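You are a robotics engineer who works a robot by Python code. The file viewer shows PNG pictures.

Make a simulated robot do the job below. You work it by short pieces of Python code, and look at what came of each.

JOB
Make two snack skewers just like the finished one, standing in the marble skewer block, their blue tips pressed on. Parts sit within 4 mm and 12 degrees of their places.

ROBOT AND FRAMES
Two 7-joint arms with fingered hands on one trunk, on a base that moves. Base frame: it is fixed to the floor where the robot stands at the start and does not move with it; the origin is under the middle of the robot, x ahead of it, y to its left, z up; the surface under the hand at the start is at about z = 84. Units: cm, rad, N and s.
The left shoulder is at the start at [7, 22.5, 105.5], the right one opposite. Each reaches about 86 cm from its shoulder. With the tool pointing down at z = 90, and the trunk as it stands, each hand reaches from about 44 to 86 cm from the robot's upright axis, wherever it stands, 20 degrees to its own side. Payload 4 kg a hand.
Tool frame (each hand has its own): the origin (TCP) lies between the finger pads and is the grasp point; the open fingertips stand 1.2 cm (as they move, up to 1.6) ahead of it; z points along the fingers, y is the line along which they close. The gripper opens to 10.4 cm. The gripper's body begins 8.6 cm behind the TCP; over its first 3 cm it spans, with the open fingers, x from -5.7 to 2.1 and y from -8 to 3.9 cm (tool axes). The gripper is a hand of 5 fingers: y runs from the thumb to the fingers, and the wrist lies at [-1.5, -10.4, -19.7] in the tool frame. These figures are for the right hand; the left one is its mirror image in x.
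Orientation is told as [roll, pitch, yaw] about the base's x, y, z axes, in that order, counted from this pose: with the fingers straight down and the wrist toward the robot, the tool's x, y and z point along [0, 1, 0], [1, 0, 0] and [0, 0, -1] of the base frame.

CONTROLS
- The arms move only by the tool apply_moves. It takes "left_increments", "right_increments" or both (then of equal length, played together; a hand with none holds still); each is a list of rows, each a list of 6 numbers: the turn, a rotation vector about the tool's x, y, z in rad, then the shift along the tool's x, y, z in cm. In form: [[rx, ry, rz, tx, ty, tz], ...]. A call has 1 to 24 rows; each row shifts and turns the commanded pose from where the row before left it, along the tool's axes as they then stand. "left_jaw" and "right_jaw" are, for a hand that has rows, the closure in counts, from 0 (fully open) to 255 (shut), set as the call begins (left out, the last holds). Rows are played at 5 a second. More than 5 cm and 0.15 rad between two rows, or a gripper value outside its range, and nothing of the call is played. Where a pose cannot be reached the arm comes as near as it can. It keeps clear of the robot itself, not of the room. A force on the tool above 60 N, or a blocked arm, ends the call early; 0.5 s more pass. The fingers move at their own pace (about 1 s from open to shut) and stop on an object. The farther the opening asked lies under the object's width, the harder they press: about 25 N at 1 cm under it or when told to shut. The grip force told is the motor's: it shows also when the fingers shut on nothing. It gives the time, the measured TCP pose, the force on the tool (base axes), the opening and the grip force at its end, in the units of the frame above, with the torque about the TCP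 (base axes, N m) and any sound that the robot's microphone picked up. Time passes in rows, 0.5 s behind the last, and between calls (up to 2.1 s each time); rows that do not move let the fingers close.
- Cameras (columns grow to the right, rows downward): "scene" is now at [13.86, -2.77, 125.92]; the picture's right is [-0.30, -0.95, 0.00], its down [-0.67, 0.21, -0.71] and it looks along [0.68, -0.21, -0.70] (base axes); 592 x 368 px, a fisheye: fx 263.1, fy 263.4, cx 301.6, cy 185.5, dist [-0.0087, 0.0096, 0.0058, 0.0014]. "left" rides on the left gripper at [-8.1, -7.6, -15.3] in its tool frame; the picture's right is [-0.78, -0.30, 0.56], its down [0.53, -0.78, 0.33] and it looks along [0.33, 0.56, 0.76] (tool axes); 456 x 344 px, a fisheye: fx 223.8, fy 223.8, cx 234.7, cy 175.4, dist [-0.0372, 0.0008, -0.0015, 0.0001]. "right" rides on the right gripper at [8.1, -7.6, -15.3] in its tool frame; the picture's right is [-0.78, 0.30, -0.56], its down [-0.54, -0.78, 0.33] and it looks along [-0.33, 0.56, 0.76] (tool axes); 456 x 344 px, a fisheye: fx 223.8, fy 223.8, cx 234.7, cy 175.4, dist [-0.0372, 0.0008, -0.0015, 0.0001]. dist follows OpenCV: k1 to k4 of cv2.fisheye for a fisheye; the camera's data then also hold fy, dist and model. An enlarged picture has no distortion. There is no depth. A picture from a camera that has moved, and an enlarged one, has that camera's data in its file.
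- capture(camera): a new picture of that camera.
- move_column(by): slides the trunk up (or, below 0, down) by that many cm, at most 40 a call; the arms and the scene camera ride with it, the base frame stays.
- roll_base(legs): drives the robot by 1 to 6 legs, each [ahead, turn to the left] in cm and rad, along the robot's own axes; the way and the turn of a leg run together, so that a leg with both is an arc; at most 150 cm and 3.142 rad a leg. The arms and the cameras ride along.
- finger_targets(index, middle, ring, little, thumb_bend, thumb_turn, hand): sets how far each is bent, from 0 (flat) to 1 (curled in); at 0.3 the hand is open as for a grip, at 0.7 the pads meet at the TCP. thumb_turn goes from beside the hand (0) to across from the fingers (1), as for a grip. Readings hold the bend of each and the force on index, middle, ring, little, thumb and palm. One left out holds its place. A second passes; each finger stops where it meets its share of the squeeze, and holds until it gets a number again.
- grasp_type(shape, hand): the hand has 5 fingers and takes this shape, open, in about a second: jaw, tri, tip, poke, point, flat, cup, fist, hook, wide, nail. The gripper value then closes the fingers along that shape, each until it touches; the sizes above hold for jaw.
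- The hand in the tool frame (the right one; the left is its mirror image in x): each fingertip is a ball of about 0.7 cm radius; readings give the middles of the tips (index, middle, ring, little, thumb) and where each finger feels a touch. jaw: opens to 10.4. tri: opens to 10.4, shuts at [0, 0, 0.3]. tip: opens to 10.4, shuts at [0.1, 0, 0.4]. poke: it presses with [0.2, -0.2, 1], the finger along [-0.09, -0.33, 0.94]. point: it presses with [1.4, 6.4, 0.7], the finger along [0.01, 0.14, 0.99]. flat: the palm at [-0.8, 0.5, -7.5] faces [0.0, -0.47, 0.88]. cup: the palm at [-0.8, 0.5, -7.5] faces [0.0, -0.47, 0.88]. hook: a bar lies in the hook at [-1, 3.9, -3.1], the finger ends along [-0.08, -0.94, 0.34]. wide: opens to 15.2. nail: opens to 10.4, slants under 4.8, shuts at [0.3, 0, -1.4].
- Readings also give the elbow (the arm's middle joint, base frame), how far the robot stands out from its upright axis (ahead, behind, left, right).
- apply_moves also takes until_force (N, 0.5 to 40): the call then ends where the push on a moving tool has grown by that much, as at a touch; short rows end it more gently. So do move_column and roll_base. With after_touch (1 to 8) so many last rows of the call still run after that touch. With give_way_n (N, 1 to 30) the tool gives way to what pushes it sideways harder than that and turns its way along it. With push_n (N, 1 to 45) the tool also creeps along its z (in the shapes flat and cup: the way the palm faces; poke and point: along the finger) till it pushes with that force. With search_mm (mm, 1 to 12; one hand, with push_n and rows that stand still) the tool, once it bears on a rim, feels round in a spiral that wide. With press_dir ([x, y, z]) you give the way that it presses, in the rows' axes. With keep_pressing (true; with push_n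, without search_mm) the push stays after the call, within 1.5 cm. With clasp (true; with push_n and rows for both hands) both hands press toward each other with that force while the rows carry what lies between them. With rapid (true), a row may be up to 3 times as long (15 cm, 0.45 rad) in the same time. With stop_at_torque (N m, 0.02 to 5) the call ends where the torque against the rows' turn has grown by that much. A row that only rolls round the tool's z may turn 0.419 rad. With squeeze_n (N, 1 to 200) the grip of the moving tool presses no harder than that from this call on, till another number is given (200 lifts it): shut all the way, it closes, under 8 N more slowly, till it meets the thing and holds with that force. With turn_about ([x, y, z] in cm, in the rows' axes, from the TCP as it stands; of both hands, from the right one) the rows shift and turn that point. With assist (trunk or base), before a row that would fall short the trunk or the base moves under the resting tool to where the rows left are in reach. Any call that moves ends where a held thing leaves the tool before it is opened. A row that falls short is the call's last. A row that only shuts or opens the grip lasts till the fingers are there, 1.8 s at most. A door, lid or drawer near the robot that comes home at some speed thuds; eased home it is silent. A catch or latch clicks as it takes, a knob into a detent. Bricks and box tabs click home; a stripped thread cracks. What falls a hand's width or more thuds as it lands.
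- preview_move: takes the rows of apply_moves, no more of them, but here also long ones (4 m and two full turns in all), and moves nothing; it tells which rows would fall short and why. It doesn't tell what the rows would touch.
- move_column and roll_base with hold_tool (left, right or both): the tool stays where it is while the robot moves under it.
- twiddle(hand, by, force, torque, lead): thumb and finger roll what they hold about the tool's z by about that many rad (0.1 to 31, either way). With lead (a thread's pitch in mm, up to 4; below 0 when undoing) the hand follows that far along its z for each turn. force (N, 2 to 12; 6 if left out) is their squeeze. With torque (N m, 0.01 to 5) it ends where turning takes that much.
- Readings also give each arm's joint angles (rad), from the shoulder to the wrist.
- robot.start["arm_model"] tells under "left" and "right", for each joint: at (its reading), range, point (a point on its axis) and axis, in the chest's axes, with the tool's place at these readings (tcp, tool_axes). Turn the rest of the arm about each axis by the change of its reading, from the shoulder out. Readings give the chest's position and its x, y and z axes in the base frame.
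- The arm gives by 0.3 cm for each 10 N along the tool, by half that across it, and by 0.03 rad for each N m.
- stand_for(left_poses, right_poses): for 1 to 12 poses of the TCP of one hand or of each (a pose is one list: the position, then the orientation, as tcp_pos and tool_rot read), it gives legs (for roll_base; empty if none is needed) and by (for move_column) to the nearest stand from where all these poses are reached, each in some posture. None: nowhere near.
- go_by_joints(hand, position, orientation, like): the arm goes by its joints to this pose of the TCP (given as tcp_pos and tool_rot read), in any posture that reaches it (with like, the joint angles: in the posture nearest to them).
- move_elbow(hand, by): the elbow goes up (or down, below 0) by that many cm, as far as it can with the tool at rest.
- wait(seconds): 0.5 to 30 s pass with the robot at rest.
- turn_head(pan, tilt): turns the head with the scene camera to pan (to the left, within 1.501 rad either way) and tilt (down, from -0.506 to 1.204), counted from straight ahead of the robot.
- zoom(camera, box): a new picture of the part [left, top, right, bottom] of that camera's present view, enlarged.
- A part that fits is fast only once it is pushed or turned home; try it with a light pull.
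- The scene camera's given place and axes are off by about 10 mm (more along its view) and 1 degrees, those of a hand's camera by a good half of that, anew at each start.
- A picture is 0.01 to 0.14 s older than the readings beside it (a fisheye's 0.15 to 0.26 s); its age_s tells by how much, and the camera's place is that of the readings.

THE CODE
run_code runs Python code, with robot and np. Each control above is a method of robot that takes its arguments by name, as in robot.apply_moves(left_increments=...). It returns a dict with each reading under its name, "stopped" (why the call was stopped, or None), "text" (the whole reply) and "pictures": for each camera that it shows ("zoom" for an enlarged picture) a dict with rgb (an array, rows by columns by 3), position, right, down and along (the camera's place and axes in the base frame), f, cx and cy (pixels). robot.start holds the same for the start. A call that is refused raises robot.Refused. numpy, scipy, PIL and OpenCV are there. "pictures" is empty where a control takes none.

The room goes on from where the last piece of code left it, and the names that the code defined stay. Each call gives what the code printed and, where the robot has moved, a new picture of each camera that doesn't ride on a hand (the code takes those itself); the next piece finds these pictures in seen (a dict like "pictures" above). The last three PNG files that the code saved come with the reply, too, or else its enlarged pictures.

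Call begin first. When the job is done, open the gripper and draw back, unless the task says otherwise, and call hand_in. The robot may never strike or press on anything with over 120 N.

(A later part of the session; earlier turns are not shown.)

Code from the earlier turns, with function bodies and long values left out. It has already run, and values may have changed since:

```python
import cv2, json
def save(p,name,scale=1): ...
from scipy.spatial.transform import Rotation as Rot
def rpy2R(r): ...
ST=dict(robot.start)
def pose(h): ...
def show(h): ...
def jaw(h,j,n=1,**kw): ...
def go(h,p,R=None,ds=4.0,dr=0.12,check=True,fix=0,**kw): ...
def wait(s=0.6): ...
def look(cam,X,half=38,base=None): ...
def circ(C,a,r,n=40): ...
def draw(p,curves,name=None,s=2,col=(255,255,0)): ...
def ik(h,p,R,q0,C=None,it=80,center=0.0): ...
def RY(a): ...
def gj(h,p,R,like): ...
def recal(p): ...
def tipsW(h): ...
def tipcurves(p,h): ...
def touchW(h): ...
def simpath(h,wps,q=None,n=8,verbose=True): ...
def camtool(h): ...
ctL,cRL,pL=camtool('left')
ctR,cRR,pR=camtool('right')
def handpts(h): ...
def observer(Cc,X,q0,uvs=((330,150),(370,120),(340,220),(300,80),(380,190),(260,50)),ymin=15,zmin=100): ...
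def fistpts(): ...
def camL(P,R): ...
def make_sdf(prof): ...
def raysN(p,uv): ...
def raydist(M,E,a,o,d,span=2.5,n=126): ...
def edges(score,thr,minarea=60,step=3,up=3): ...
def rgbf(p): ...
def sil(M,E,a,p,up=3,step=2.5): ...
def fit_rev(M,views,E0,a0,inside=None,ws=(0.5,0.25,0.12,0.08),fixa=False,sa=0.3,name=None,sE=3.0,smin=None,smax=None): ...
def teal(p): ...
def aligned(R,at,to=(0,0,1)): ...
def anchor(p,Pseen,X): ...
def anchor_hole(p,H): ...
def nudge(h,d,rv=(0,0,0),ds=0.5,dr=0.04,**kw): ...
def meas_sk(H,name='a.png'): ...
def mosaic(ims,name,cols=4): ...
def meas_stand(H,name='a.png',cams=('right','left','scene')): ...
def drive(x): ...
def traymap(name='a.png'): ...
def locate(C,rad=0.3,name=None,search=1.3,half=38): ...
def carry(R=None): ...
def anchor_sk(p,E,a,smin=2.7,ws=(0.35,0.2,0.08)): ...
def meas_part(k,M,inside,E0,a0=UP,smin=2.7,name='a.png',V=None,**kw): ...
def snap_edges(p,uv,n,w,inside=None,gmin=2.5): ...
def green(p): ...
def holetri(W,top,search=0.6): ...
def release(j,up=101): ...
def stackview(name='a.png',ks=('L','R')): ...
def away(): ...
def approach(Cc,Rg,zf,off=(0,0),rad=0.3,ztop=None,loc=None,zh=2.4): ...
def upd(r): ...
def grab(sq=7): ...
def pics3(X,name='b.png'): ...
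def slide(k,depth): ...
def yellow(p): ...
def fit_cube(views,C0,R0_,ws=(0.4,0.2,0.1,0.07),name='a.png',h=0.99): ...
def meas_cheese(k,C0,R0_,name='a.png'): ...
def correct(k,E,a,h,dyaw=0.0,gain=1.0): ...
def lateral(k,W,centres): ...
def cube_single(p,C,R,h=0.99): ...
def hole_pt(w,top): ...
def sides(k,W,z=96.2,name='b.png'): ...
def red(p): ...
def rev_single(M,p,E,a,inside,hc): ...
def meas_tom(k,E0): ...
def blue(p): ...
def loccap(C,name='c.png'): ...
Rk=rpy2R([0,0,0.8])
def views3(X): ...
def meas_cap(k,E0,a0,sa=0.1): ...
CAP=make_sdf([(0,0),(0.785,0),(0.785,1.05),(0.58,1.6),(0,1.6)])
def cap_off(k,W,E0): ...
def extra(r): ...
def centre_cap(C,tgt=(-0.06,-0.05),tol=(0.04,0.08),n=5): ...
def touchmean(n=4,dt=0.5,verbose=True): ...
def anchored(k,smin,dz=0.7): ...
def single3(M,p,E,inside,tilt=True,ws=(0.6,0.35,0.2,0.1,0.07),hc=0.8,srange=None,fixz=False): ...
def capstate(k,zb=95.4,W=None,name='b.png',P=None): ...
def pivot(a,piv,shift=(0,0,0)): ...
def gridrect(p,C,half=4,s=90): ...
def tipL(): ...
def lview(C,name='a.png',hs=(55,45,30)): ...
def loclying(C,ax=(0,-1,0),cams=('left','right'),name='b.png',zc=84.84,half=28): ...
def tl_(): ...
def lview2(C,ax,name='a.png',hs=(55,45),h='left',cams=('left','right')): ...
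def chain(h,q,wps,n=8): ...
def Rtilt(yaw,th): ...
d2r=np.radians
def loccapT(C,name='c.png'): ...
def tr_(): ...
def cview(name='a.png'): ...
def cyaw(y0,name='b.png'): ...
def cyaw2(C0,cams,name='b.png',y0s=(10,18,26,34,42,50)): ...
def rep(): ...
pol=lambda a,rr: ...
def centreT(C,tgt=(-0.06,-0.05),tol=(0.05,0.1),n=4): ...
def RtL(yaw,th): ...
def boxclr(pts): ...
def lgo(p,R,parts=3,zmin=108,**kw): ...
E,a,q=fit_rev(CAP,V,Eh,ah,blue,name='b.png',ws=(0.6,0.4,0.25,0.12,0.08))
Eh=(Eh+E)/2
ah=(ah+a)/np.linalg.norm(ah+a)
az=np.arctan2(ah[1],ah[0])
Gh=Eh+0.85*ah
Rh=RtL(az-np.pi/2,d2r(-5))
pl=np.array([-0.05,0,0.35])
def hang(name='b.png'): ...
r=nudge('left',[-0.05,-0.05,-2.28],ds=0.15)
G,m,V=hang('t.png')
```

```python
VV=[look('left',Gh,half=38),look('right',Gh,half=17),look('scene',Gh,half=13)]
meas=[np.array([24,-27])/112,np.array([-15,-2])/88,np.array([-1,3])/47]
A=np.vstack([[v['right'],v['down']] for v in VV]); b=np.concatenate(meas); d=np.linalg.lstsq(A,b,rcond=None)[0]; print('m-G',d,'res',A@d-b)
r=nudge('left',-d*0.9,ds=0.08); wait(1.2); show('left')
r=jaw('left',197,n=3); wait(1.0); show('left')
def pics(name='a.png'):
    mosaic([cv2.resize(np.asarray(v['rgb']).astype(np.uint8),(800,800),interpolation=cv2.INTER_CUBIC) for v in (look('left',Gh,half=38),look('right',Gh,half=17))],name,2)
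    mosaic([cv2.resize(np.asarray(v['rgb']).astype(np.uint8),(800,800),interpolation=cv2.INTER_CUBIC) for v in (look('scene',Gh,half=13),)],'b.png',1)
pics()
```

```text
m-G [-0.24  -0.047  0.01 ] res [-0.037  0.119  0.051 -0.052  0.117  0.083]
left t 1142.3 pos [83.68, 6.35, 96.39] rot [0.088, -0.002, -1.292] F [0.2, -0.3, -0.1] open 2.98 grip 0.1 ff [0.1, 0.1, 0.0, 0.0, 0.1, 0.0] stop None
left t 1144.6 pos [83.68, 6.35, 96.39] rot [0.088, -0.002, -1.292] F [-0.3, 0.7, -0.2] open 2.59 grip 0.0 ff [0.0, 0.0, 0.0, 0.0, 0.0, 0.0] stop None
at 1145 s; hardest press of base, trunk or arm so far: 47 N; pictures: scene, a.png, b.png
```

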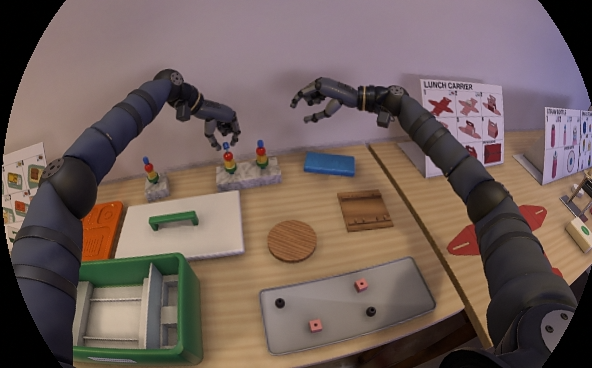

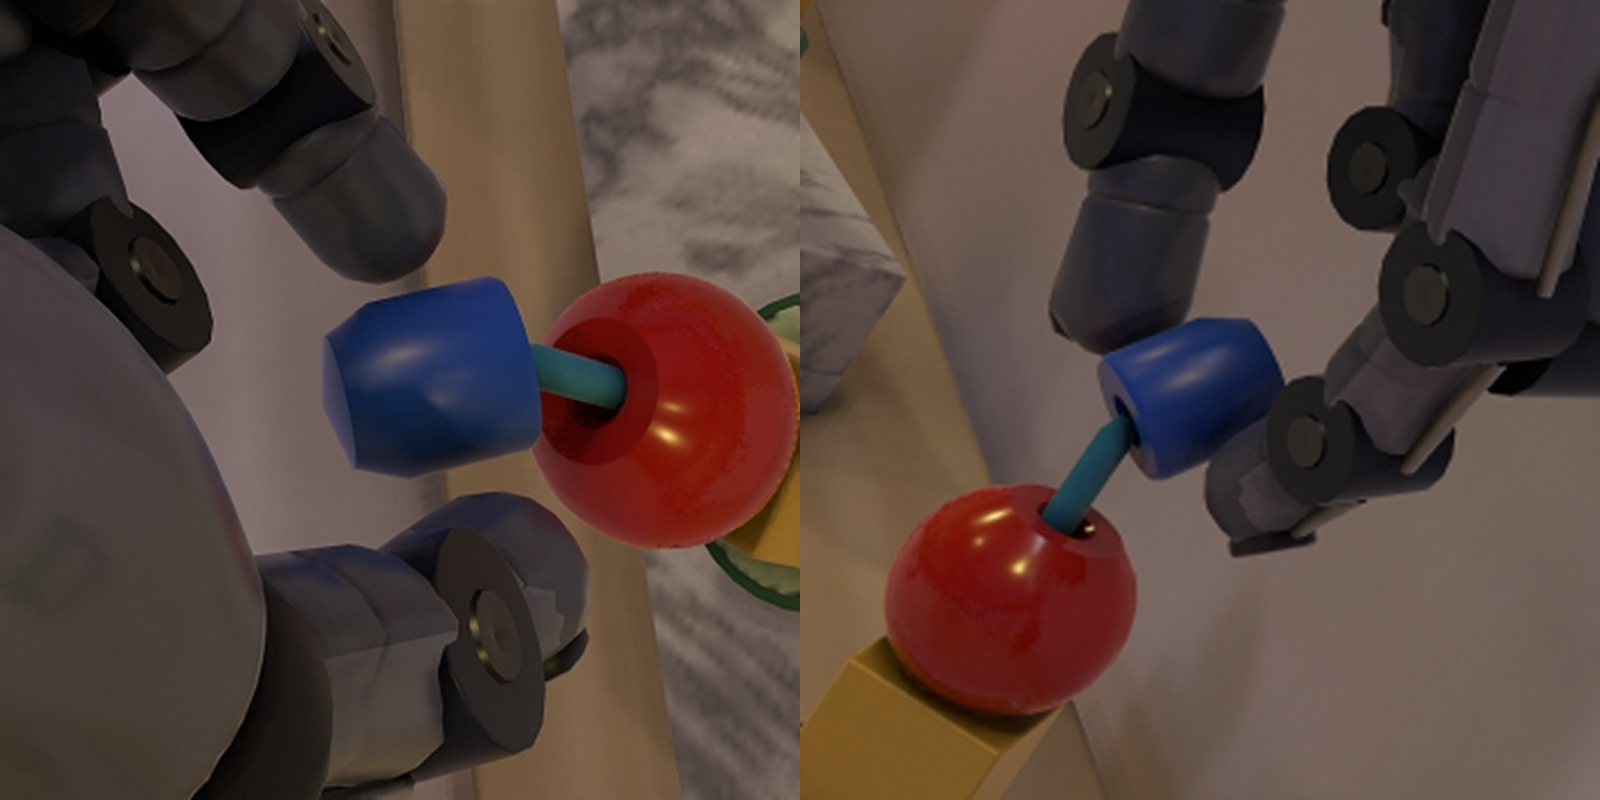

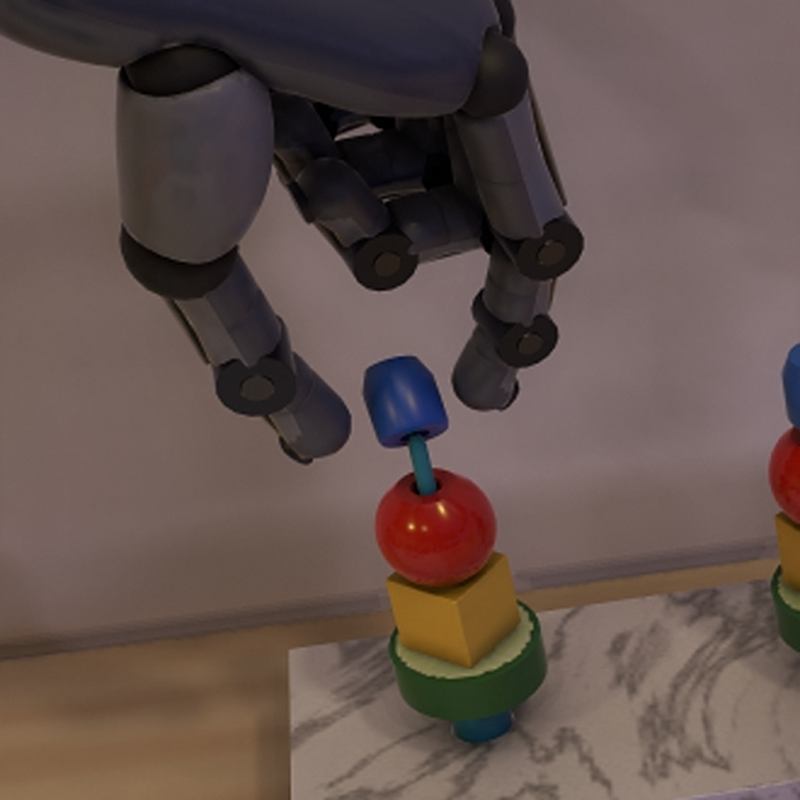

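```python
r=jaw('left',255,n=6,squeeze_n=5); wait(0.8); show('left'); print(ST['left_touch'],extra(r)); pics()
```

```text
left t 1147.1 pos [83.68, 6.35, 96.39] rot [0.088, -0.002, -1.292] F [0.5, 0.7, 0.2] open 1.68 grip 4.7 ff [2.9, 0.1, 0.0, 0.1, 3.0, 0.0] stop None
[[-0.12, 0.91, 0.19], None, None, None, [0.13, -0.7, 0.34]] ["left joints allow a turn about the tool's z of: [0.175, -2.443]", 'hardest press of base, trunk or arm so far: 47 N', 'stops so far: 1']
at 1147 s; hardest press of base, trunk or arm so far: 47 N; pictures: scene, a.png, b.png
```

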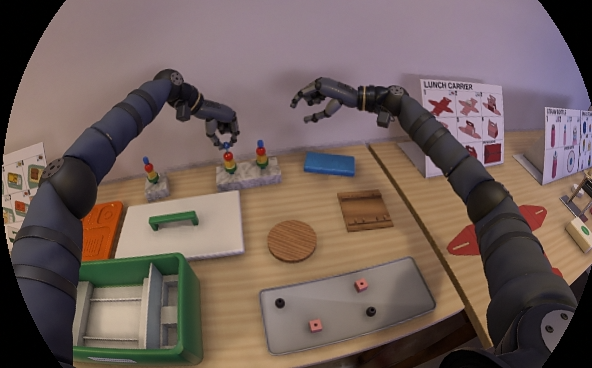

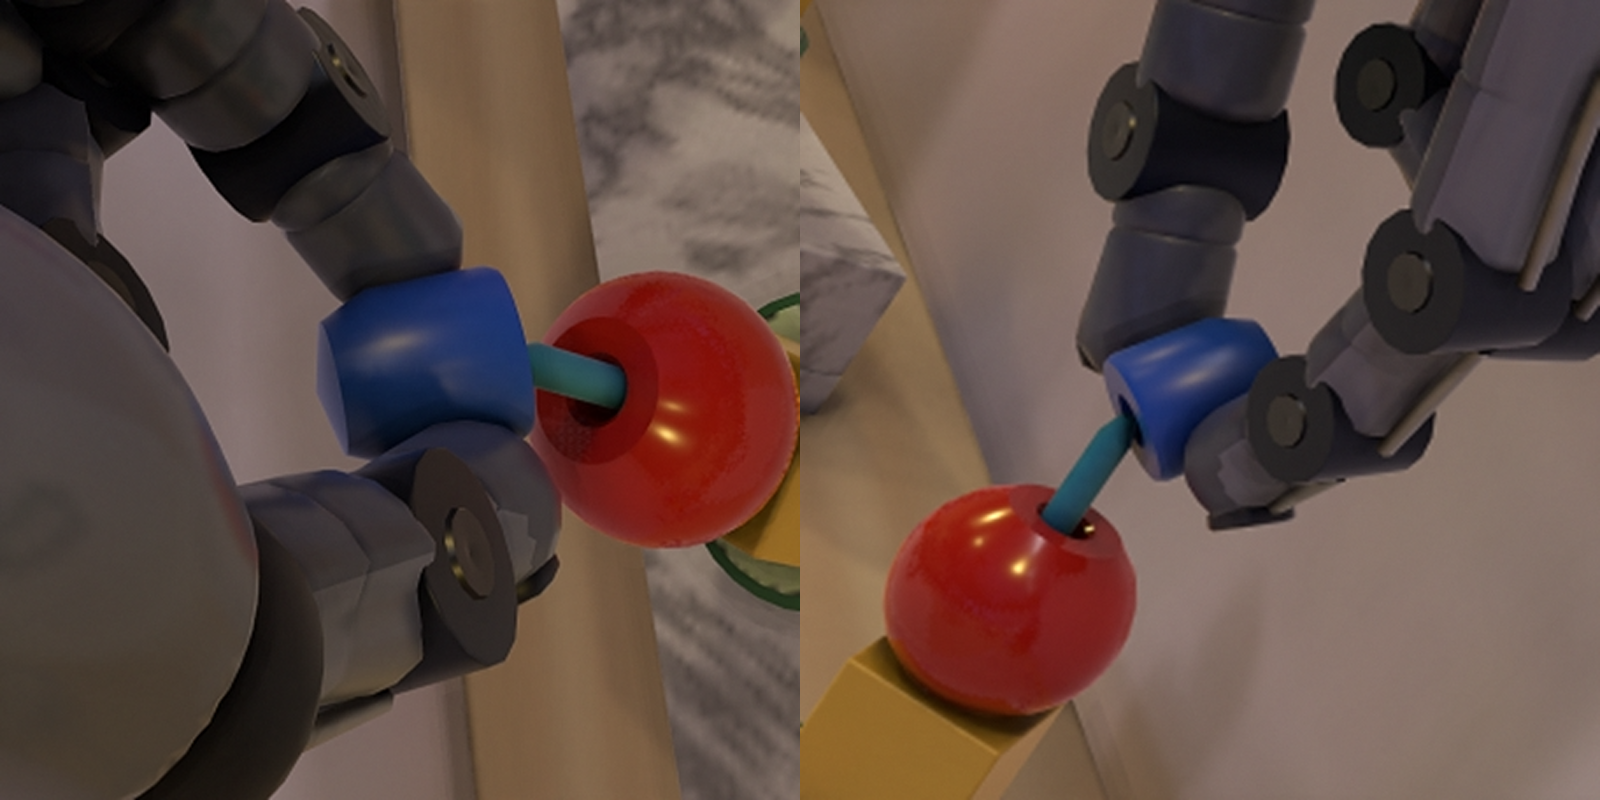

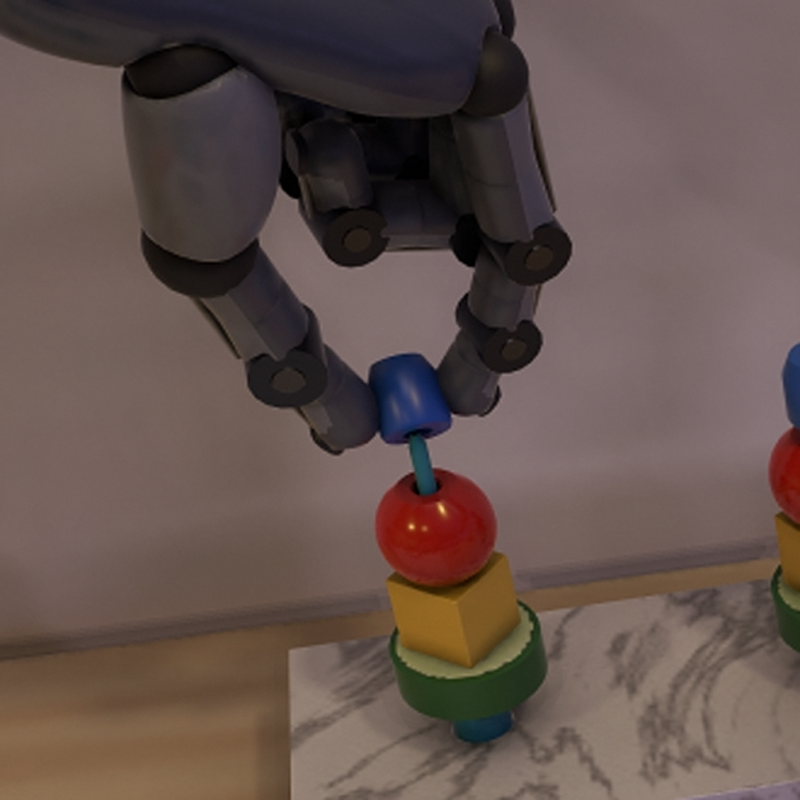

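```python
r=nudge('left',[0.25,0.06,0.7],ds=0.1); r=nudge('left',[0,0,3.3],ds=0.5); wait(1.0); show('left'); print(ST['left_touch'])
p,R=pose('left'); m=p+R@pl
V=[look('left',m,half=36),look('right',m,half=17)]
E,a,q=fit_rev(CAP,V,m-0.8*ah,ah,blue,name='b.png',ws=(0.6,0.4,0.25,0.12,0.08)); aL=R.T@a; EL=R.T@(E-p); print(aL,EL,q,'rel angle',np.degrees(np.arctan2(aL[0],-aL[2])))
r=go('right',[76,-22,104],Rk,ds=2.5,dr=0.1); r=go('right',[72,-31,102],Rk,ds=3); print(extra(r))
for yaw in (-1.3,-1.0,-0.7):
  for P in ([70,-8,85.1],[71,-11,85.1]):
    Rs=RtL(yaw,d2r(-47)); P=np.array(P); print(yaw,P,'cam',P+Rs@ctL)
    for z0 in (-2.0,-2.3):
        q,e,pts,mm=ik('left',P,Rs,[1.0-(z0+1.2),0.4,z0,1.7,0.3,-0.9,0.5]); print('   ',q,round(e,3),pts[3],round(mm,2),boxclr(pts))
```

```text
left t 1151.7 pos [83.96, 6.33, 100.38] rot [0.088, -0.002, -1.292] F [-0.7, 0.4, 0.0] open 1.63 grip 5.3 ff [3.0, 0.0, 0.0, 0.1, 2.9, 0.0] stop None
[[-0.06, 0.91, 0.2], None, None, None, [-0.02, -0.6, 0.41]]
[ 0.797  0.058 -0.601] [-0.756  0.09   0.687] [(104, 136, -0.014), (60, 65, -0.005)] rel angle 52.981179437598264
['hardest press of base, trunk or arm so far: 47 N', 'stops so far: 1']
-1.3 [70.  -8.  85.1] cam [50.944 -4.838 90.017]
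    [ 1.568  0.187 -1.99   1.719  0.355 -0.901  0.609] 0.0 [ 51.705  26.756 112.248] 0.58 3.8
    [ 1.681  0.129 -2.123  1.72   0.359 -0.855  0.771] 0.001 [ 51.799  24.972 115.719] 0.44 4.9
-1.3 [ 71.  -11.   85.1] cam [51.944 -7.838 90.017]
    [ 1.56   0.097 -1.978  1.609  0.397 -0.882  0.589] 0.0 [ 51.944  23.791 111.989] 0.5 4.9
    [ 1.666  0.043 -2.107  1.609  0.411 -0.832  0.742] 0.0 [ 51.92   22.126 115.255] 0.44 6.2
-1.0 [70.  -8.  85.1] cam [ 50.86  -10.611  90.017]
    [ 1.526  0.058 -1.941  1.632  0.427 -1.211  0.728] 0.0 [ 51.915  22.458 110.952] 0.46 4.8
    [ 1.657 -0.004 -2.089  1.633  0.505 -1.143  0.875] 0.001 [ 51.879  20.551 114.986] 0.4 6.7
-1.0 [ 71.  -11.   85.1] cam [ 51.86  -13.611  90.017]
    [ 1.515 -0.031 -1.93   1.509  0.459 -1.183  0.7  ] 0.0 [ 51.753  19.518 110.617] 0.37 5.6
    [ 1.638 -0.087 -2.075  1.509  0.546 -1.114  0.837] 0.001 [ 51.625  17.799 114.392] 0.31 7.7
-0.7 [70.  -8.  85.1] cam [ 52.487 -16.15   90.017]
    [ 1.48  -0.081 -1.893  1.465  0.51  -1.457  0.821] 0.0 [ 51.457  17.855 109.55 ] 0.32 5.4
    [ 1.611 -0.136 -2.044  1.465  0.648 -1.375  0.947] 0.0 [ 51.374  16.195 113.525] 0.27 8.0
-0.7 [ 71.  -11.   85.1] cam [ 53.487 -19.15   90.017]
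    [ 1.467 -0.175 -1.886  1.32   0.53  -1.418  0.785] 0.0 [ 50.833  14.816 109.214] 0.23 6.0
    [ 1.589 -0.224 -2.036  1.32   0.676 -1.34   0.899] 0.0 [ 50.692  13.367 112.821] 0.18 8.7
at 1156 s; hardest press of base, trunk or arm so far: 47 N; pictures: scene, b.png
```

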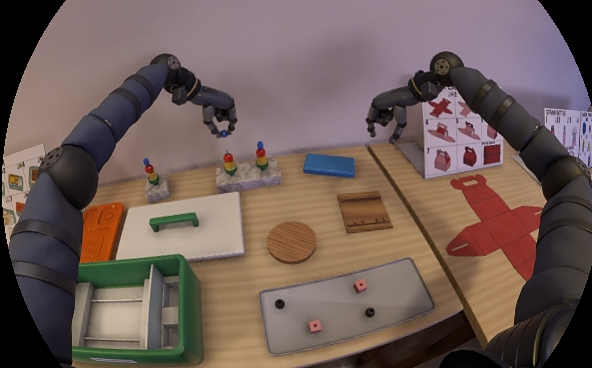

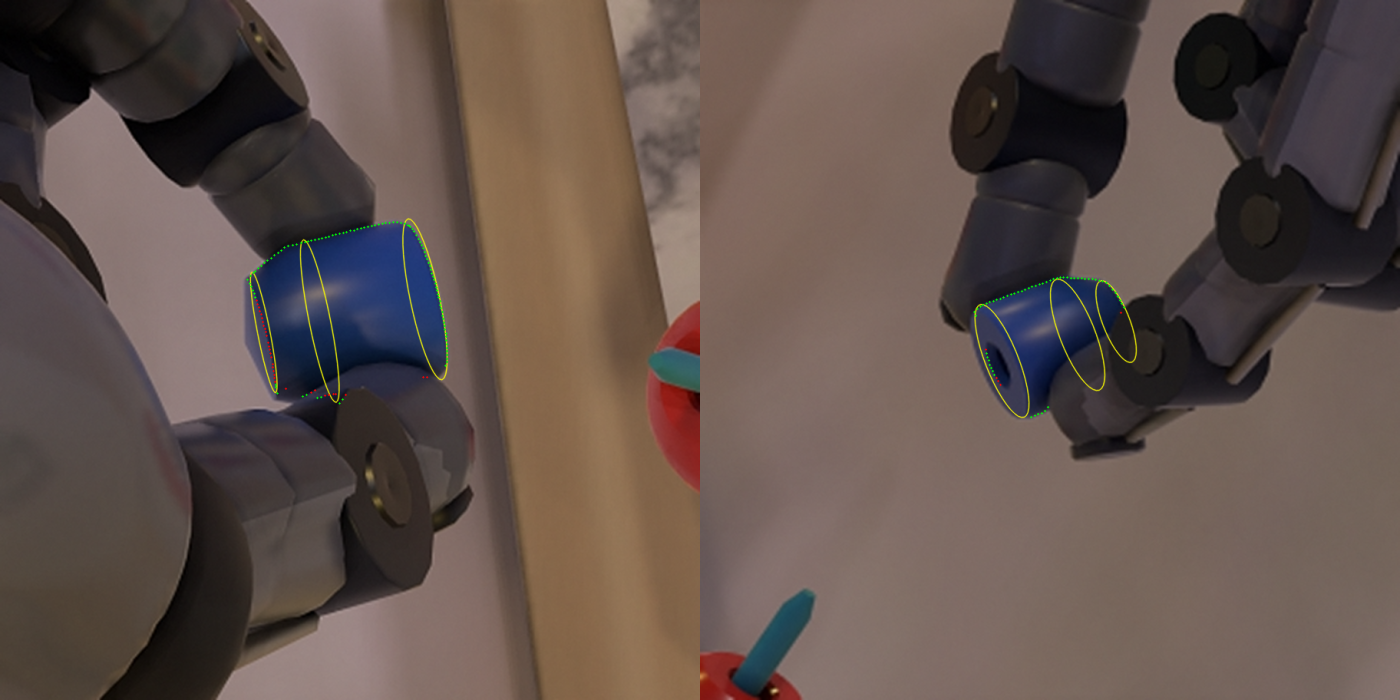

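```python
Rs=RtL(-1.15,d2r(-49))
r=lgo([74,4,100.5],pose('left')[1],parts=1,zmin=112,ds=2)
r=lgo([70.5,-9.5,93],RtL(-1.2,d2r(-15)),parts=2,zmin=112,ds=2,dr=0.08)
r=lgo([70.5,-9.5,89.5],Rs,parts=2,zmin=112,ds=1,dr=0.07)
r=lgo([70.5,-9.5,86.6],Rs,parts=1,zmin=112,ds=0.5,until_force=3); wait(1.0); show('left'); print(ST['left_touch'])
p,R=pose('left'); m=p+R@pl
V=[look('left',m,half=38),look('right',m,half=22)]
E,a,q=fit_rev(CAP,V,p+R@EL,R@aL,blue,name='b.png',ws=(0.6,0.4,0.25,0.12,0.08)); print(E,a,q,m)
```

```text
elbow [48.99, 35.85, 118.14] clear 13.9 []
  elbow [50.18, 32.47, 118.43] clear 14.1 []
  elbow [51.28, 27.05, 118.69] clear 13.9 []
  elbow [51.57, 24.99, 119.02] clear 12.8 []
  elbow [51.74, 22.21, 117.65] clear 9.3 []
  elbow [52.05, 22.22, 113.77] clear 6.4 []
left t 1165.7 pos [70.47, -9.5, 86.54] rot [0.857, -0.004, -1.146] F [-0.3, -0.2, 0.4] open 1.3 grip 4.9 ff [3.9, 0.0, 0.0, 0.1, 3.9, 0.1] stop None
[[-0.09, 0.84, 0.33], None, None, None, [0.0, -0.63, 0.32]]
[70.859 -9.593 85.242] [ 0.112 -0.041  0.993] [(111, 130, -0.001), (0, 0, None)] [70.682 -9.405 86.273]
at 1166 s; hardest press of base, trunk or arm so far: 47 N; pictures: scene, b.png
```

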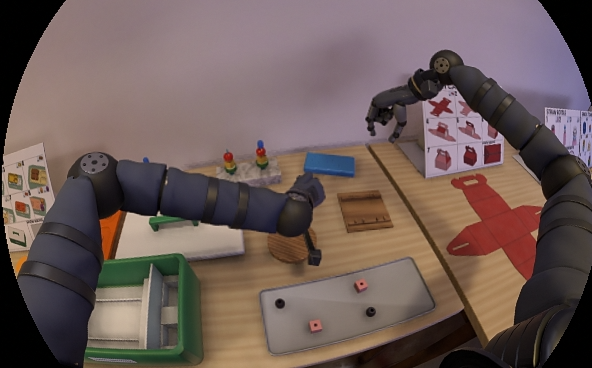

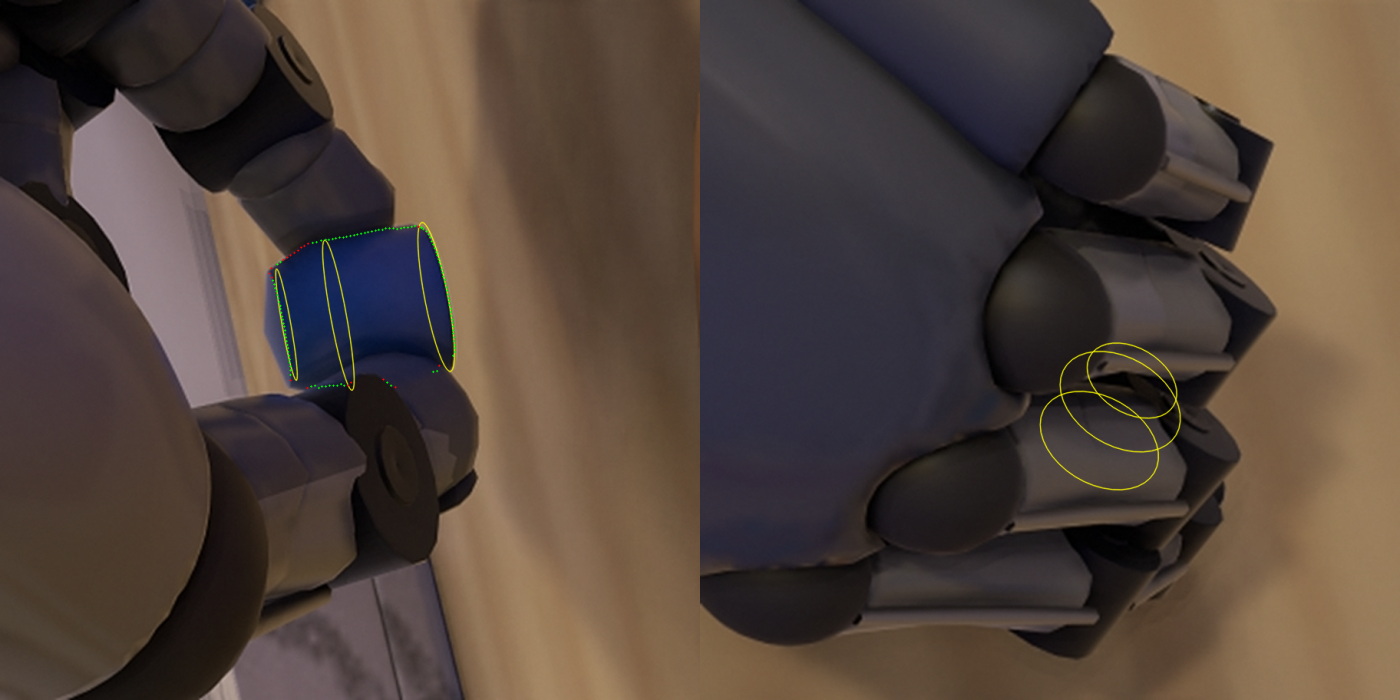

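```python
r=nudge('left',[0,0,-0.7],ds=0.2,until_force=2.2)
r=nudge('left',[0,0,-1.0],ds=0.05,until_force=1.8); wait(0.6); show('left'); print(ST['left_touch'],ST['left_mean force'],ST['left_elbow'])
p,R=pose('left'); m=p+R@pl; B1=look('left',m,half=45)
if r['stopped'] and p[2]<85.45:
    r=jaw('left',205,n=3); r=jaw('left',180,n=3); wait(1.0); show('left')
B2=look('left',m,half=45)
mosaic([cv2.resize(np.asarray(v['rgb']).astype(np.uint8),(700,700),interpolation=cv2.INTER_CUBIC) for v in (B1,B2)],'a.png',2)
```

```text
STOPPED stopped in row 20 (left hand): the force on the tool changed by as much as was asked; the commanded pose now lies on the row's line, as far along as the tool got
left t 1172.0 pos [70.45, -9.7, 85.14] rot [0.859, -0.001, -1.145] F [-1.2, 1.3, 1.4] open 1.29 grip 4.9 ff [4.1, 0.1, 0.1, 0.0, 5.1, 0.0] stop None
[[-0.02, 0.96, 0.34], None, None, None, [0.07, -0.89, 0.47]] [0.02, 0.42, 1.17] [52.06, 21.95, 112.76]
left t 1176.0 pos [70.45, -9.7, 85.13] rot [0.859, 0.0, -1.145] F [0.5, -0.5, 0.7] open 3.05 grip 0.1 ff [0.1, 0.0, 0.0, 0.1, 0.6, 0.0] stop None
at 1176 s; hardest press of base, trunk or arm so far: 47 N; pictures: scene, a.png
```

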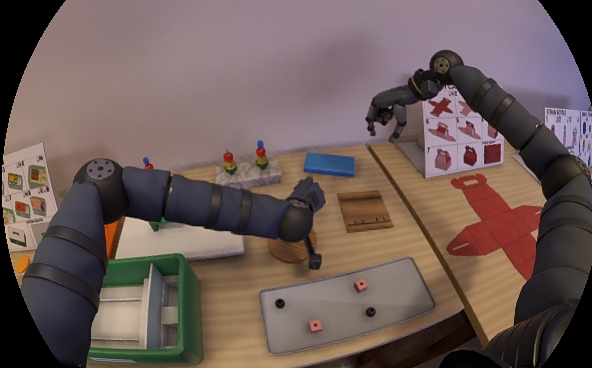

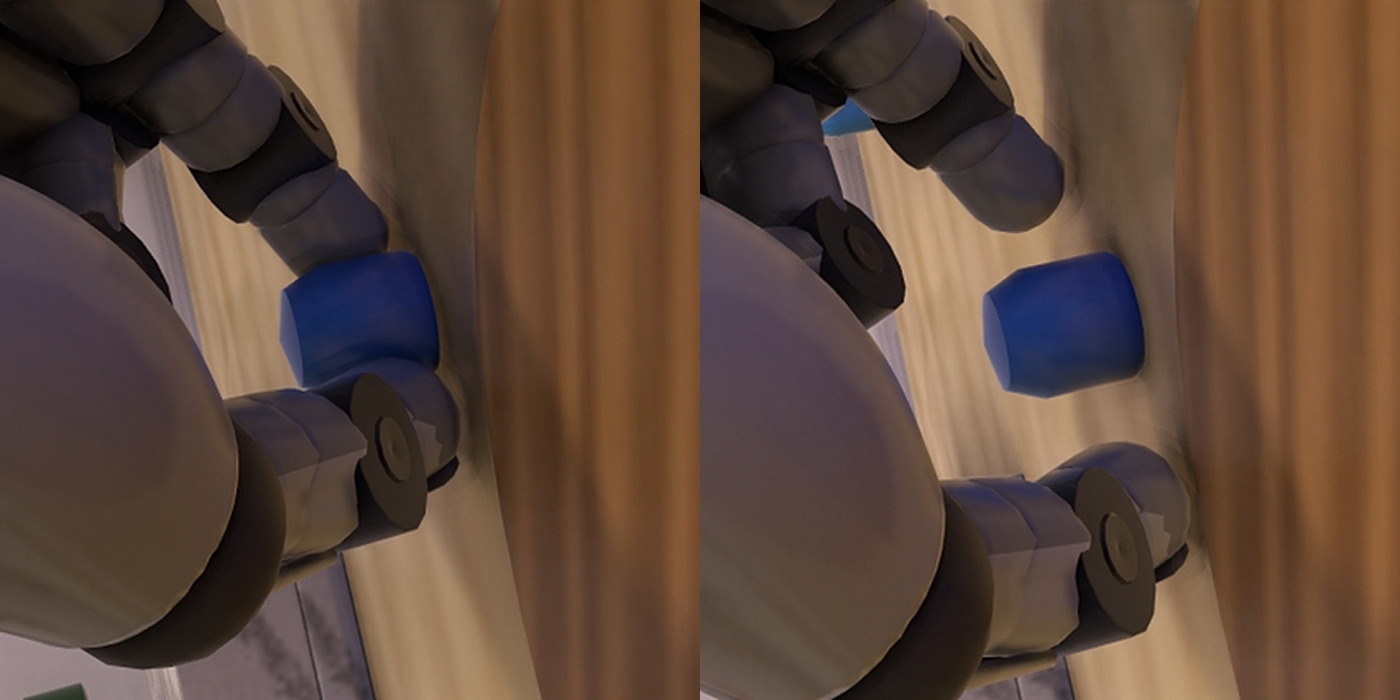

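```python
r=nudge('left',[-0.6,-0.2,3.0],ds=0.5,until_force=2.5)
r=lgo([70,-8,95],RtL(-1.15,d2r(-25)),parts=1,zmin=112,ds=1.5,dr=0.08)
r=lgo([72,10,104],rpy2R([0,0,-1.0]),parts=2,zmin=112,ds=2.5,dr=0.1)
r=upd(robot.grasp_type(shape='fist',hand='left'))
r=lgo([77,24,106],rpy2R([0,-0.9,-1.0]),parts=4,zmin=110,ds=2.5,dr=0.1); show('left')
r=go('right',[70.8,-9.7,98],Rk,ds=3); r=jaw('right',190,n=2)
r=go('right',[70.8,-9.7,88.2],Rk,ds=1.2); wait(1.0); show('right'); print(extra(r),ST['right_elbow'])
Cc=loccapT(np.array([70.8,-9.7,85.2]))
p,R=pose('right'); ih=R.T@(Cc-p); print('in hand',ih)
```

```text
elbow [50.95, 27.75, 119.53] clear 14.2 []
  elbow [48.35, 35.94, 120.22] clear 14.7 []
  elbow [45.55, 41.25, 119.61] clear 14.6 []
  elbow [42.76, 45.35, 116.64] clear 13.7 []
  elbow [39.59, 48.31, 113.5] clear 11.8 []
  elbow [37.6, 49.47, 109.13] clear 8.6 []
  elbow [36.27, 50.05, 107.76] clear 7.2 []
left t 1190.2 pos [77.1, 24.26, 106.09] rot [-0.001, -0.902, -0.998] F [-0.3, 0.2, 0.4] open 0.0 grip 0.0 ff [0.0, 0.0, 0.0, 0.0, 0.1, 0.1] stop None
right t 1196.4 pos [70.68, -9.64, 88.3] rot [0.004, -0.004, 0.805] F [-0.1, 0.3, -0.5] open 2.54 grip 0.0 ff [0.0, 0.0, 0.1, 0.0, 0.0, 0.0] stop None
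['hardest press of base, trunk or arm so far: 47 N', 'stops so far: 1'] [44.91, -42.54, 110.98]
cap [70.787 -9.728 84.07 ] [(102, 111, 0.004)]
in hand [-0.149 -0.     2.629]
at 1196 s; hardest press of base, trunk or arm so far: 47 N; pictures: scene, c.png
```

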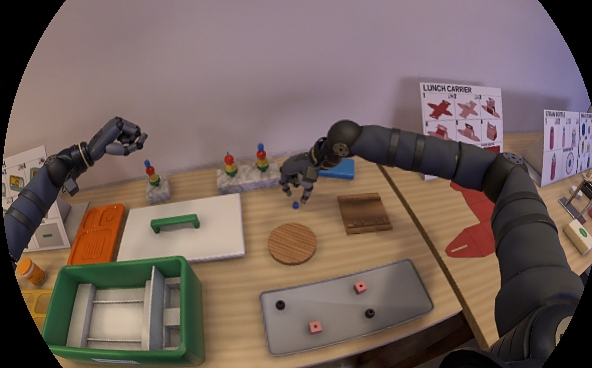

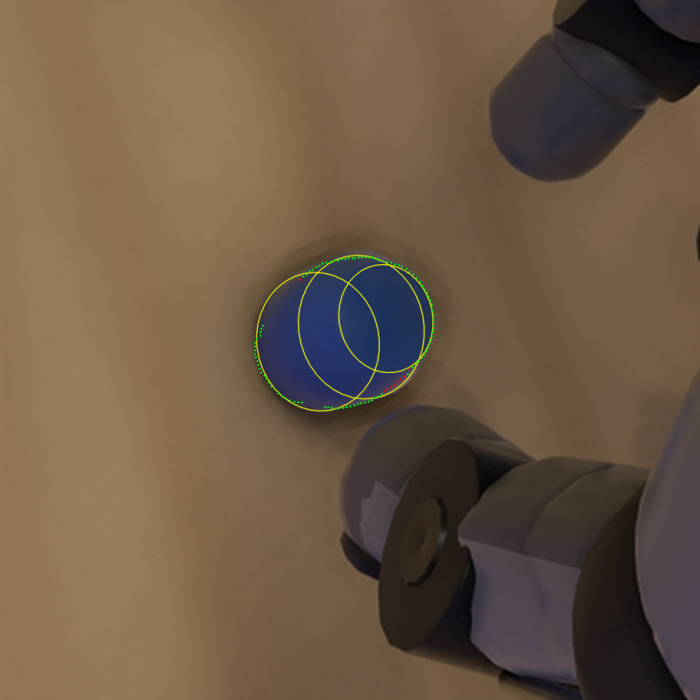

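```python
r=nudge('right',R@np.array([ih[0]+0.03,ih[1]+0.05,0])+[0,0,86.3-p[2]],ds=0.25,until_force=2.5); wait(1.0)
Cc=loccapT(Cc); p,R=pose('right'); ih=R.T@(Cc-p); print('in hand',ih)
r=nudge('right',R@np.array([ih[0],ih[1]+0.05,0])+[0,0,85.42-p[2]],ds=0.12,until_force=2.5); wait(1.0); show('right')
Cc=centreT(Cc,tgt=(0.0,-0.05))
r=jaw('right',255,n=6,squeeze_n=6); show('right'); tx=touchmean(5); print(tx)
ctR_=ctR
def handpic(half=40):
    p,R=pose('right'); return look('right',p+R@np.array([0,0,0.3]),half=half)
BOX=None
def fixedpic():
    return robot.zoom(camera='right',box=[205,190,275,260])['pictures']['zoom'] if False else handpic()
def capin(verbose=True):
    p,R=pose('right'); v=handpic(); E0=p+R@np.array([0,0.1,1.34])
    E,a,q=fit_rev(CAP,[v],E0,-R[:,2],blue,fixa=True,sE=[3,3,0.002],name='t.png'); e=R.T@(E-p)
    if verbose: print('  t',ST['time_s'],'cap in hand',e,q)
    return e,v
e0,v0=capin(); save(v0,'a.png',1.5)
```

```text
cap [70.748 -9.605 84.07 ] [(87, 96, 0.005)]
in hand [0.198 0.131 0.621]
right t 1202.5 pos [70.9, -9.52, 85.38] rot [0.004, -0.005, 0.805] F [-0.2, -0.5, 0.3] open 2.54 grip 0.0 ff [0.0, 0.1, 0.0, 0.0, 0.0, 0.0] stop None
cap [70.787 -9.653 84.07 ] [(91, 98, 0.01)]
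in hand [-0.009 -0.173 -0.291]
cap [70.928 -9.724 84.07 ] [(92, 100, 0.009)]
in hand [-0.058  0.053 -0.24 ]
cap [70.926 -9.715 84.07 ] [(94, 98, 0.009)]
in hand [-0.051  0.057 -0.24 ]
cap [70.95  -9.825 84.07 ] [(91, 97, 0.008)]
in hand [-0.254 -0.205 -0.252]
right t 1210.4 pos [70.93, -9.83, 85.3] rot [0.003, -0.005, 0.805] F [-0.2, -0.6, -0.6] open 1.17 grip 3.0 ff [3.3, 0.0, 0.0, 0.0, 2.9, 0.0] stop None
t 1213.0 touch [0.094 0.78  0.392] [ 0.146 -0.814  0.316] ff [3.22 2.92] open 1.17 tips [0.02, 1.38, 0.33] [-0.04, -1.26, 0.33]
0.12
  t 1213.0 cap in hand [0.149 0.123 1.34 ] [(78, 90, 0.009)]
at 1213 s; hardest press of base, trunk or arm so far: 47 N; pictures: scene, c.png, t.png, a.png
```

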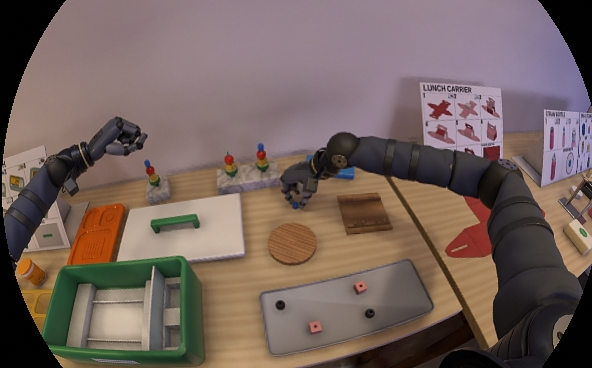

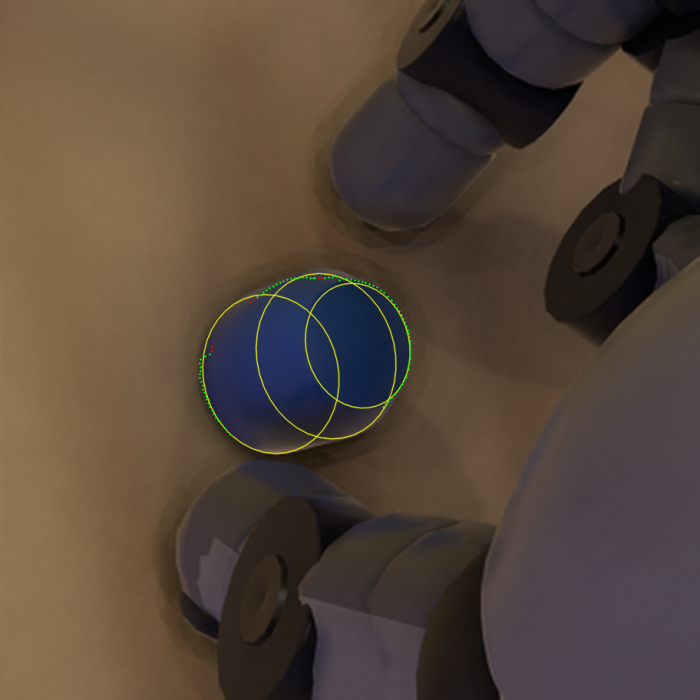

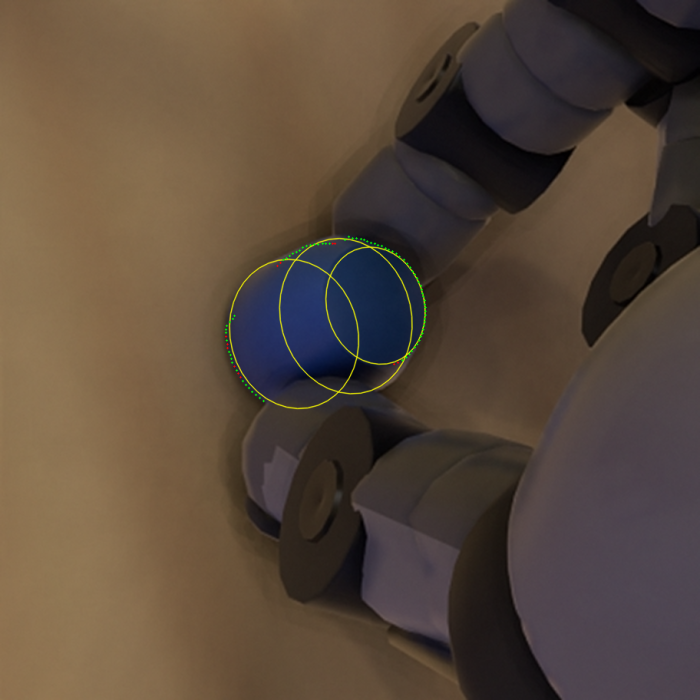

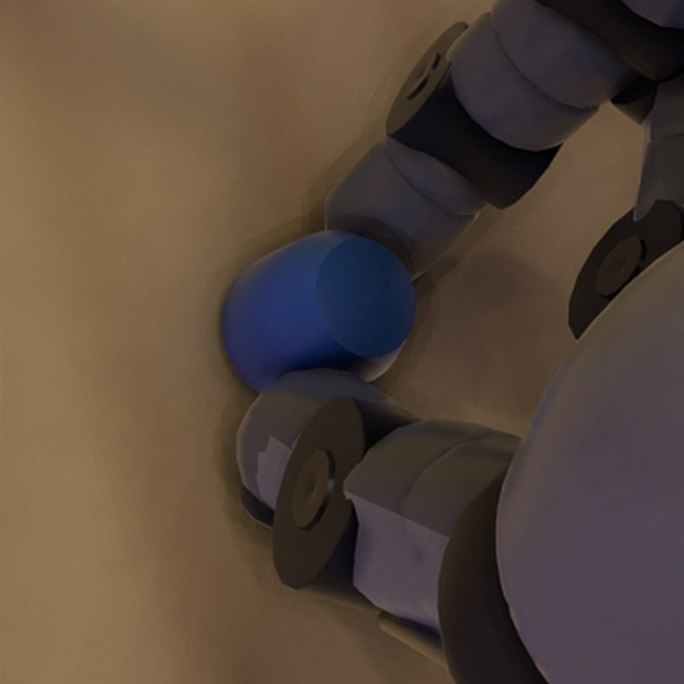

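```python
def gripstat(n=8):
    T=[];P=[];F=[]
    for i in range(n):
        wait(0.5)
        if ST['right_touch'] and ST['right_touch'][0] and ST['right_touch'][4]: T.append([ST['right_touch'][0],ST['right_touch'][4]])
        P.append([ST['right_fingertips'][0],ST['right_fingertips'][4]]); F.append(ST['right_finger forces'])
    T=np.mean(T,0);P=np.mean(P,0);F=np.mean(F,0); print('  t',ST['time_s'],'touch',T[0],T[1],'tips',P[0],P[1],'ff',F[[0,4]],'open',ST['right_opening']); return T,P,F
for it in range(4):
    r=jaw('right',200,n=3); wait(0.8)
    for j in range(4):
        e,v=capin()
        d=np.array([e[0]-0.02,e[1]-0.0,0])
        if abs(d[0])<0.04 and abs(d[1])<0.15: break
        p,R=pose('right'); nudge('right',R@(d*[0.8,0.6,0])); wait(1.0)
    show('right')
    if abs(d[0])<0.04: break
r=jaw('right',255,n=6,squeeze_n=6); show('right'); T,P_,F=gripstat(); e0,v0=capin(); save(v0,'a.png',1.5)
```

```text
t 1215.3 cap in hand [0.156 0.082 1.34 ] [(86, 93, 0.01)]
  t 1217.0 cap in hand [ 0.062 -0.091  1.339] [(86, 94, 0.012)]
  t 1218.2 cap in hand [ 0.079 -0.085  1.339] [(89, 93, 0.012)]
  t 1219.6 cap in hand [ 0.13  -0.109  1.339] [(82, 94, 0.003)]
right t 1221.2 pos [70.67, -9.69, 85.47] rot [0.002, -0.005, 0.807] F [0.4, -0.2, 0.3] open 2.14 grip 0.0 ff [0.1, 0.0, 0.1, 0.0, 0.0, 0.1] stop None
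  t 1222.7 cap in hand [-0.081  0.254  1.34 ] [(84, 94, 0.008)]
  t 1224.3 cap in hand [ 0.096 -0.225  1.338] [(84, 93, 0.002)]
  t 1226.0 cap in hand [-0.196  0.197  1.34 ] [(67, 91, 0.011)]
  t 1227.5 cap in hand [ 0.152 -0.155  1.339] [(86, 93, 0.01)]
right t 1229.2 pos [70.77, -9.73, 85.34] rot [0.005, -0.004, 0.804] F [0.2, -1.0, 0.3] open 2.14 grip 0.0 ff [0.0, 0.0, 0.0, 0.0, 0.0, 0.1] stop None
  t 1230.6 cap in hand [-0.053  0.042  1.339] [(82, 92, 0.009)]
  t 1231.9 cap in hand [-0.045  0.048  1.339] [(80, 94, 0.009)]
  t 1233.3 cap in hand [0.14  0.005 1.34 ] [(81, 93, 0.013)]
  t 1234.6 cap in hand [0.011 0.104 1.34 ] [(82, 93, 0.009)]
right t 1234.6 pos [70.82, -9.72, 85.34] rot [0.003, -0.005, 0.806] F [-0.3, -0.4, -0.5] open 2.14 grip 0.1 ff [0.0, 0.0, 0.2, 0.0, 0.0, 0.1] stop None
right t 1236.7 pos [70.74, -9.68, 85.37] rot [0.004, -0.004, 0.807] F [-0.6, 0.0, 0.5] open 0.93 grip 5.5 ff [6.4, 0.0, 0.1, 0.1, 6.3, 0.1] stop None
  t 1240.8 touch [0.119 0.684 0.399] [ 0.111 -0.829  0.29 ] tips [0.107 1.21  0.534] [ 0.004 -1.386  0.279] ff [6.337 6.35 ] open 0.83
  t 1240.8 cap in hand [0.173 0.066 1.34 ] [(85, 89, 0.009)]
at 1241 s; hardest press of base, trunk or arm so far: 47 N; pictures: scene, t.png, a.png
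```

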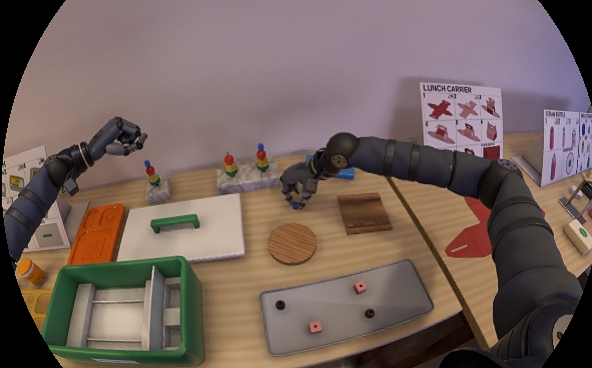

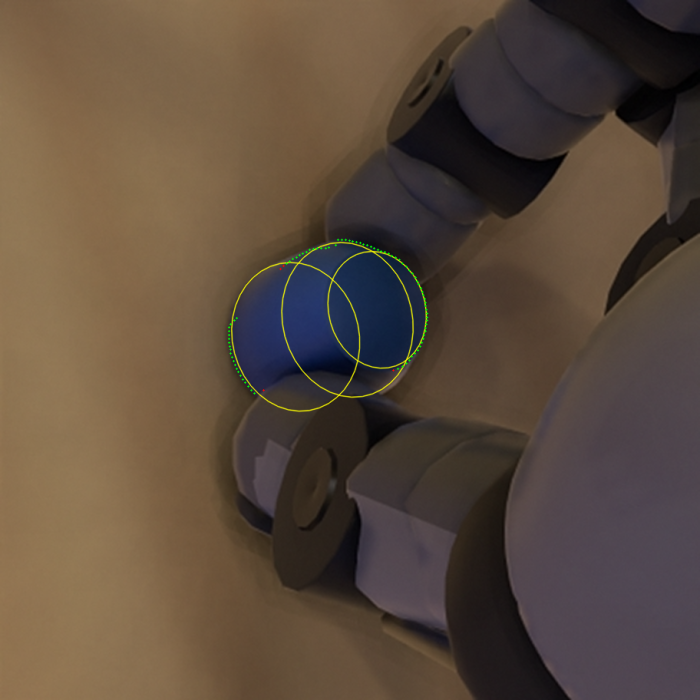

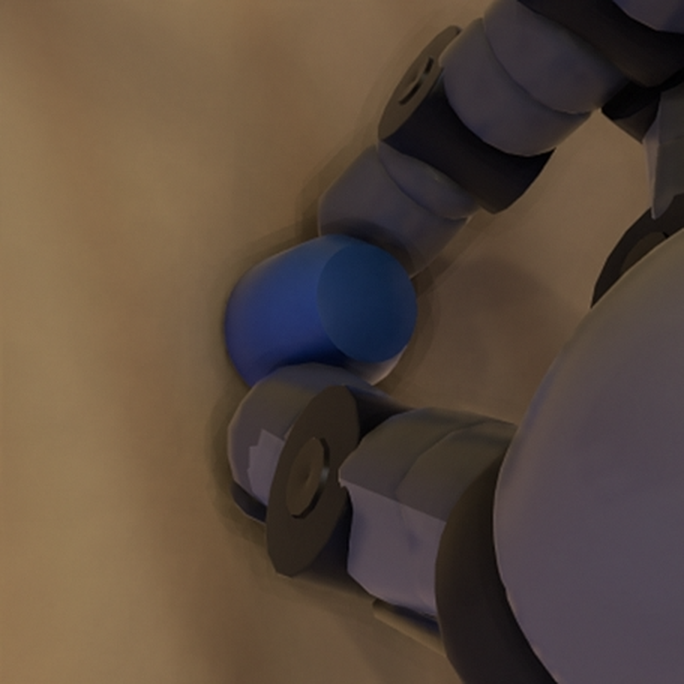

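```python
e=e0
for it in range(8):
    r=jaw('right',203,n=3); p,R=pose('right'); r=nudge('right',R@np.array([(e[0]-0.03)*0.7,0,0])+[0,0,(85.38-p[2])*0.5])
    r=jaw('right',255,n=6,squeeze_n=6); wait(1.0); e,v=capin(); show('right')
    if abs(e[0]-0.03)<0.055 and min(ST['right_finger forces'][0],ST['right_finger forces'][4])>4.2: break
T,P_,F=gripstat(); e0,v0=capin(); save(v0,'a.png',1.5)
```

```text
t 1246.1 cap in hand [-0.094  0.108  1.339] [(87, 90, 0.008)]
right t 1246.1 pos [70.67, -9.56, 85.45] rot [0.004, -0.006, 0.806] F [0.2, -0.1, 0.1] open 1.24 grip 6.4 ff [5.2, 0.0, 0.0, 0.0, 5.2, 0.0] stop None
  t 1251.3 cap in hand [ 0.118 -0.012  1.339] [(86, 90, 0.015)]
right t 1251.3 pos [70.78, -9.7, 85.36] rot [0.002, -0.005, 0.806] F [0.6, 0.4, 0.0] open 1.01 grip 5.5 ff [5.9, 0.0, 0.0, 0.0, 5.8, 0.0] stop None
  t 1256.5 cap in hand [0.162 0.049 1.34 ] [(71, 85, 0.009)]
right t 1256.5 pos [70.78, -9.7, 85.36] rot [0.002, -0.005, 0.806] F [0.5, 0.2, -0.4] open 1.01 grip 6.4 ff [6.2, 0.1, 0.0, 0.1, 6.4, 0.1] stop None
  t 1261.7 cap in hand [ 0.178 -0.2    1.339] [(87, 90, 0.005)]
right t 1261.7 pos [70.72, -9.49, 85.44] rot [0.002, -0.005, 0.806] F [0.6, -0.4, 0.2] open 0.77 grip 5.9 ff [6.7, 0.1, 0.0, 0.0, 6.8, 0.0] stop None
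  t 1267.0 cap in hand [-0.035  0.081  1.34 ] [(85, 90, 0.008)]
right t 1267.0 pos [70.53, -9.54, 85.43] rot [0.002, -0.005, 0.806] F [-0.1, 0.1, 0.5] open 1.4 grip 6.7 ff [4.5, 0.1, 0.0, 0.0, 4.6, 0.1] stop None
  t 1271.9 cap in hand [-0.026 -0.037  1.339] [(86, 92, 0.007)]
right t 1271.9 pos [70.53, -9.54, 85.43] rot [0.002, -0.005, 0.806] F [-0.5, -0.2, 0.1] open 1.3 grip 6.3 ff [6.0, 0.0, 0.1, 0.0, 5.8, 0.1] stop None
  t 1277.2 cap in hand [ 0.057 -0.338  1.338] [(86, 89, 0.009)]
right t 1277.2 pos [70.82, -9.46, 85.3] rot [0.004, -0.005, 0.805] F [-0.8, -0.4, -0.4] open 1.08 grip 6.1 ff [5.5, 0.0, 0.1, 0.0, 5.6, 0.0] stop None
  t 1281.3 touch [0.094 0.626 0.319] [ 0.111 -0.884  0.288] tips [0.135 1.128 0.334] [ 0.026 -1.369  0.29 ] ff [5.5 5.5] open 1.1
  t 1281.3 cap in hand [ 0.06  -0.264  1.338] [(85, 90, 0.009)]
at 1281 s; hardest press of base, trunk or arm so far: 47 N; pictures: scene, t.png, a.png
```

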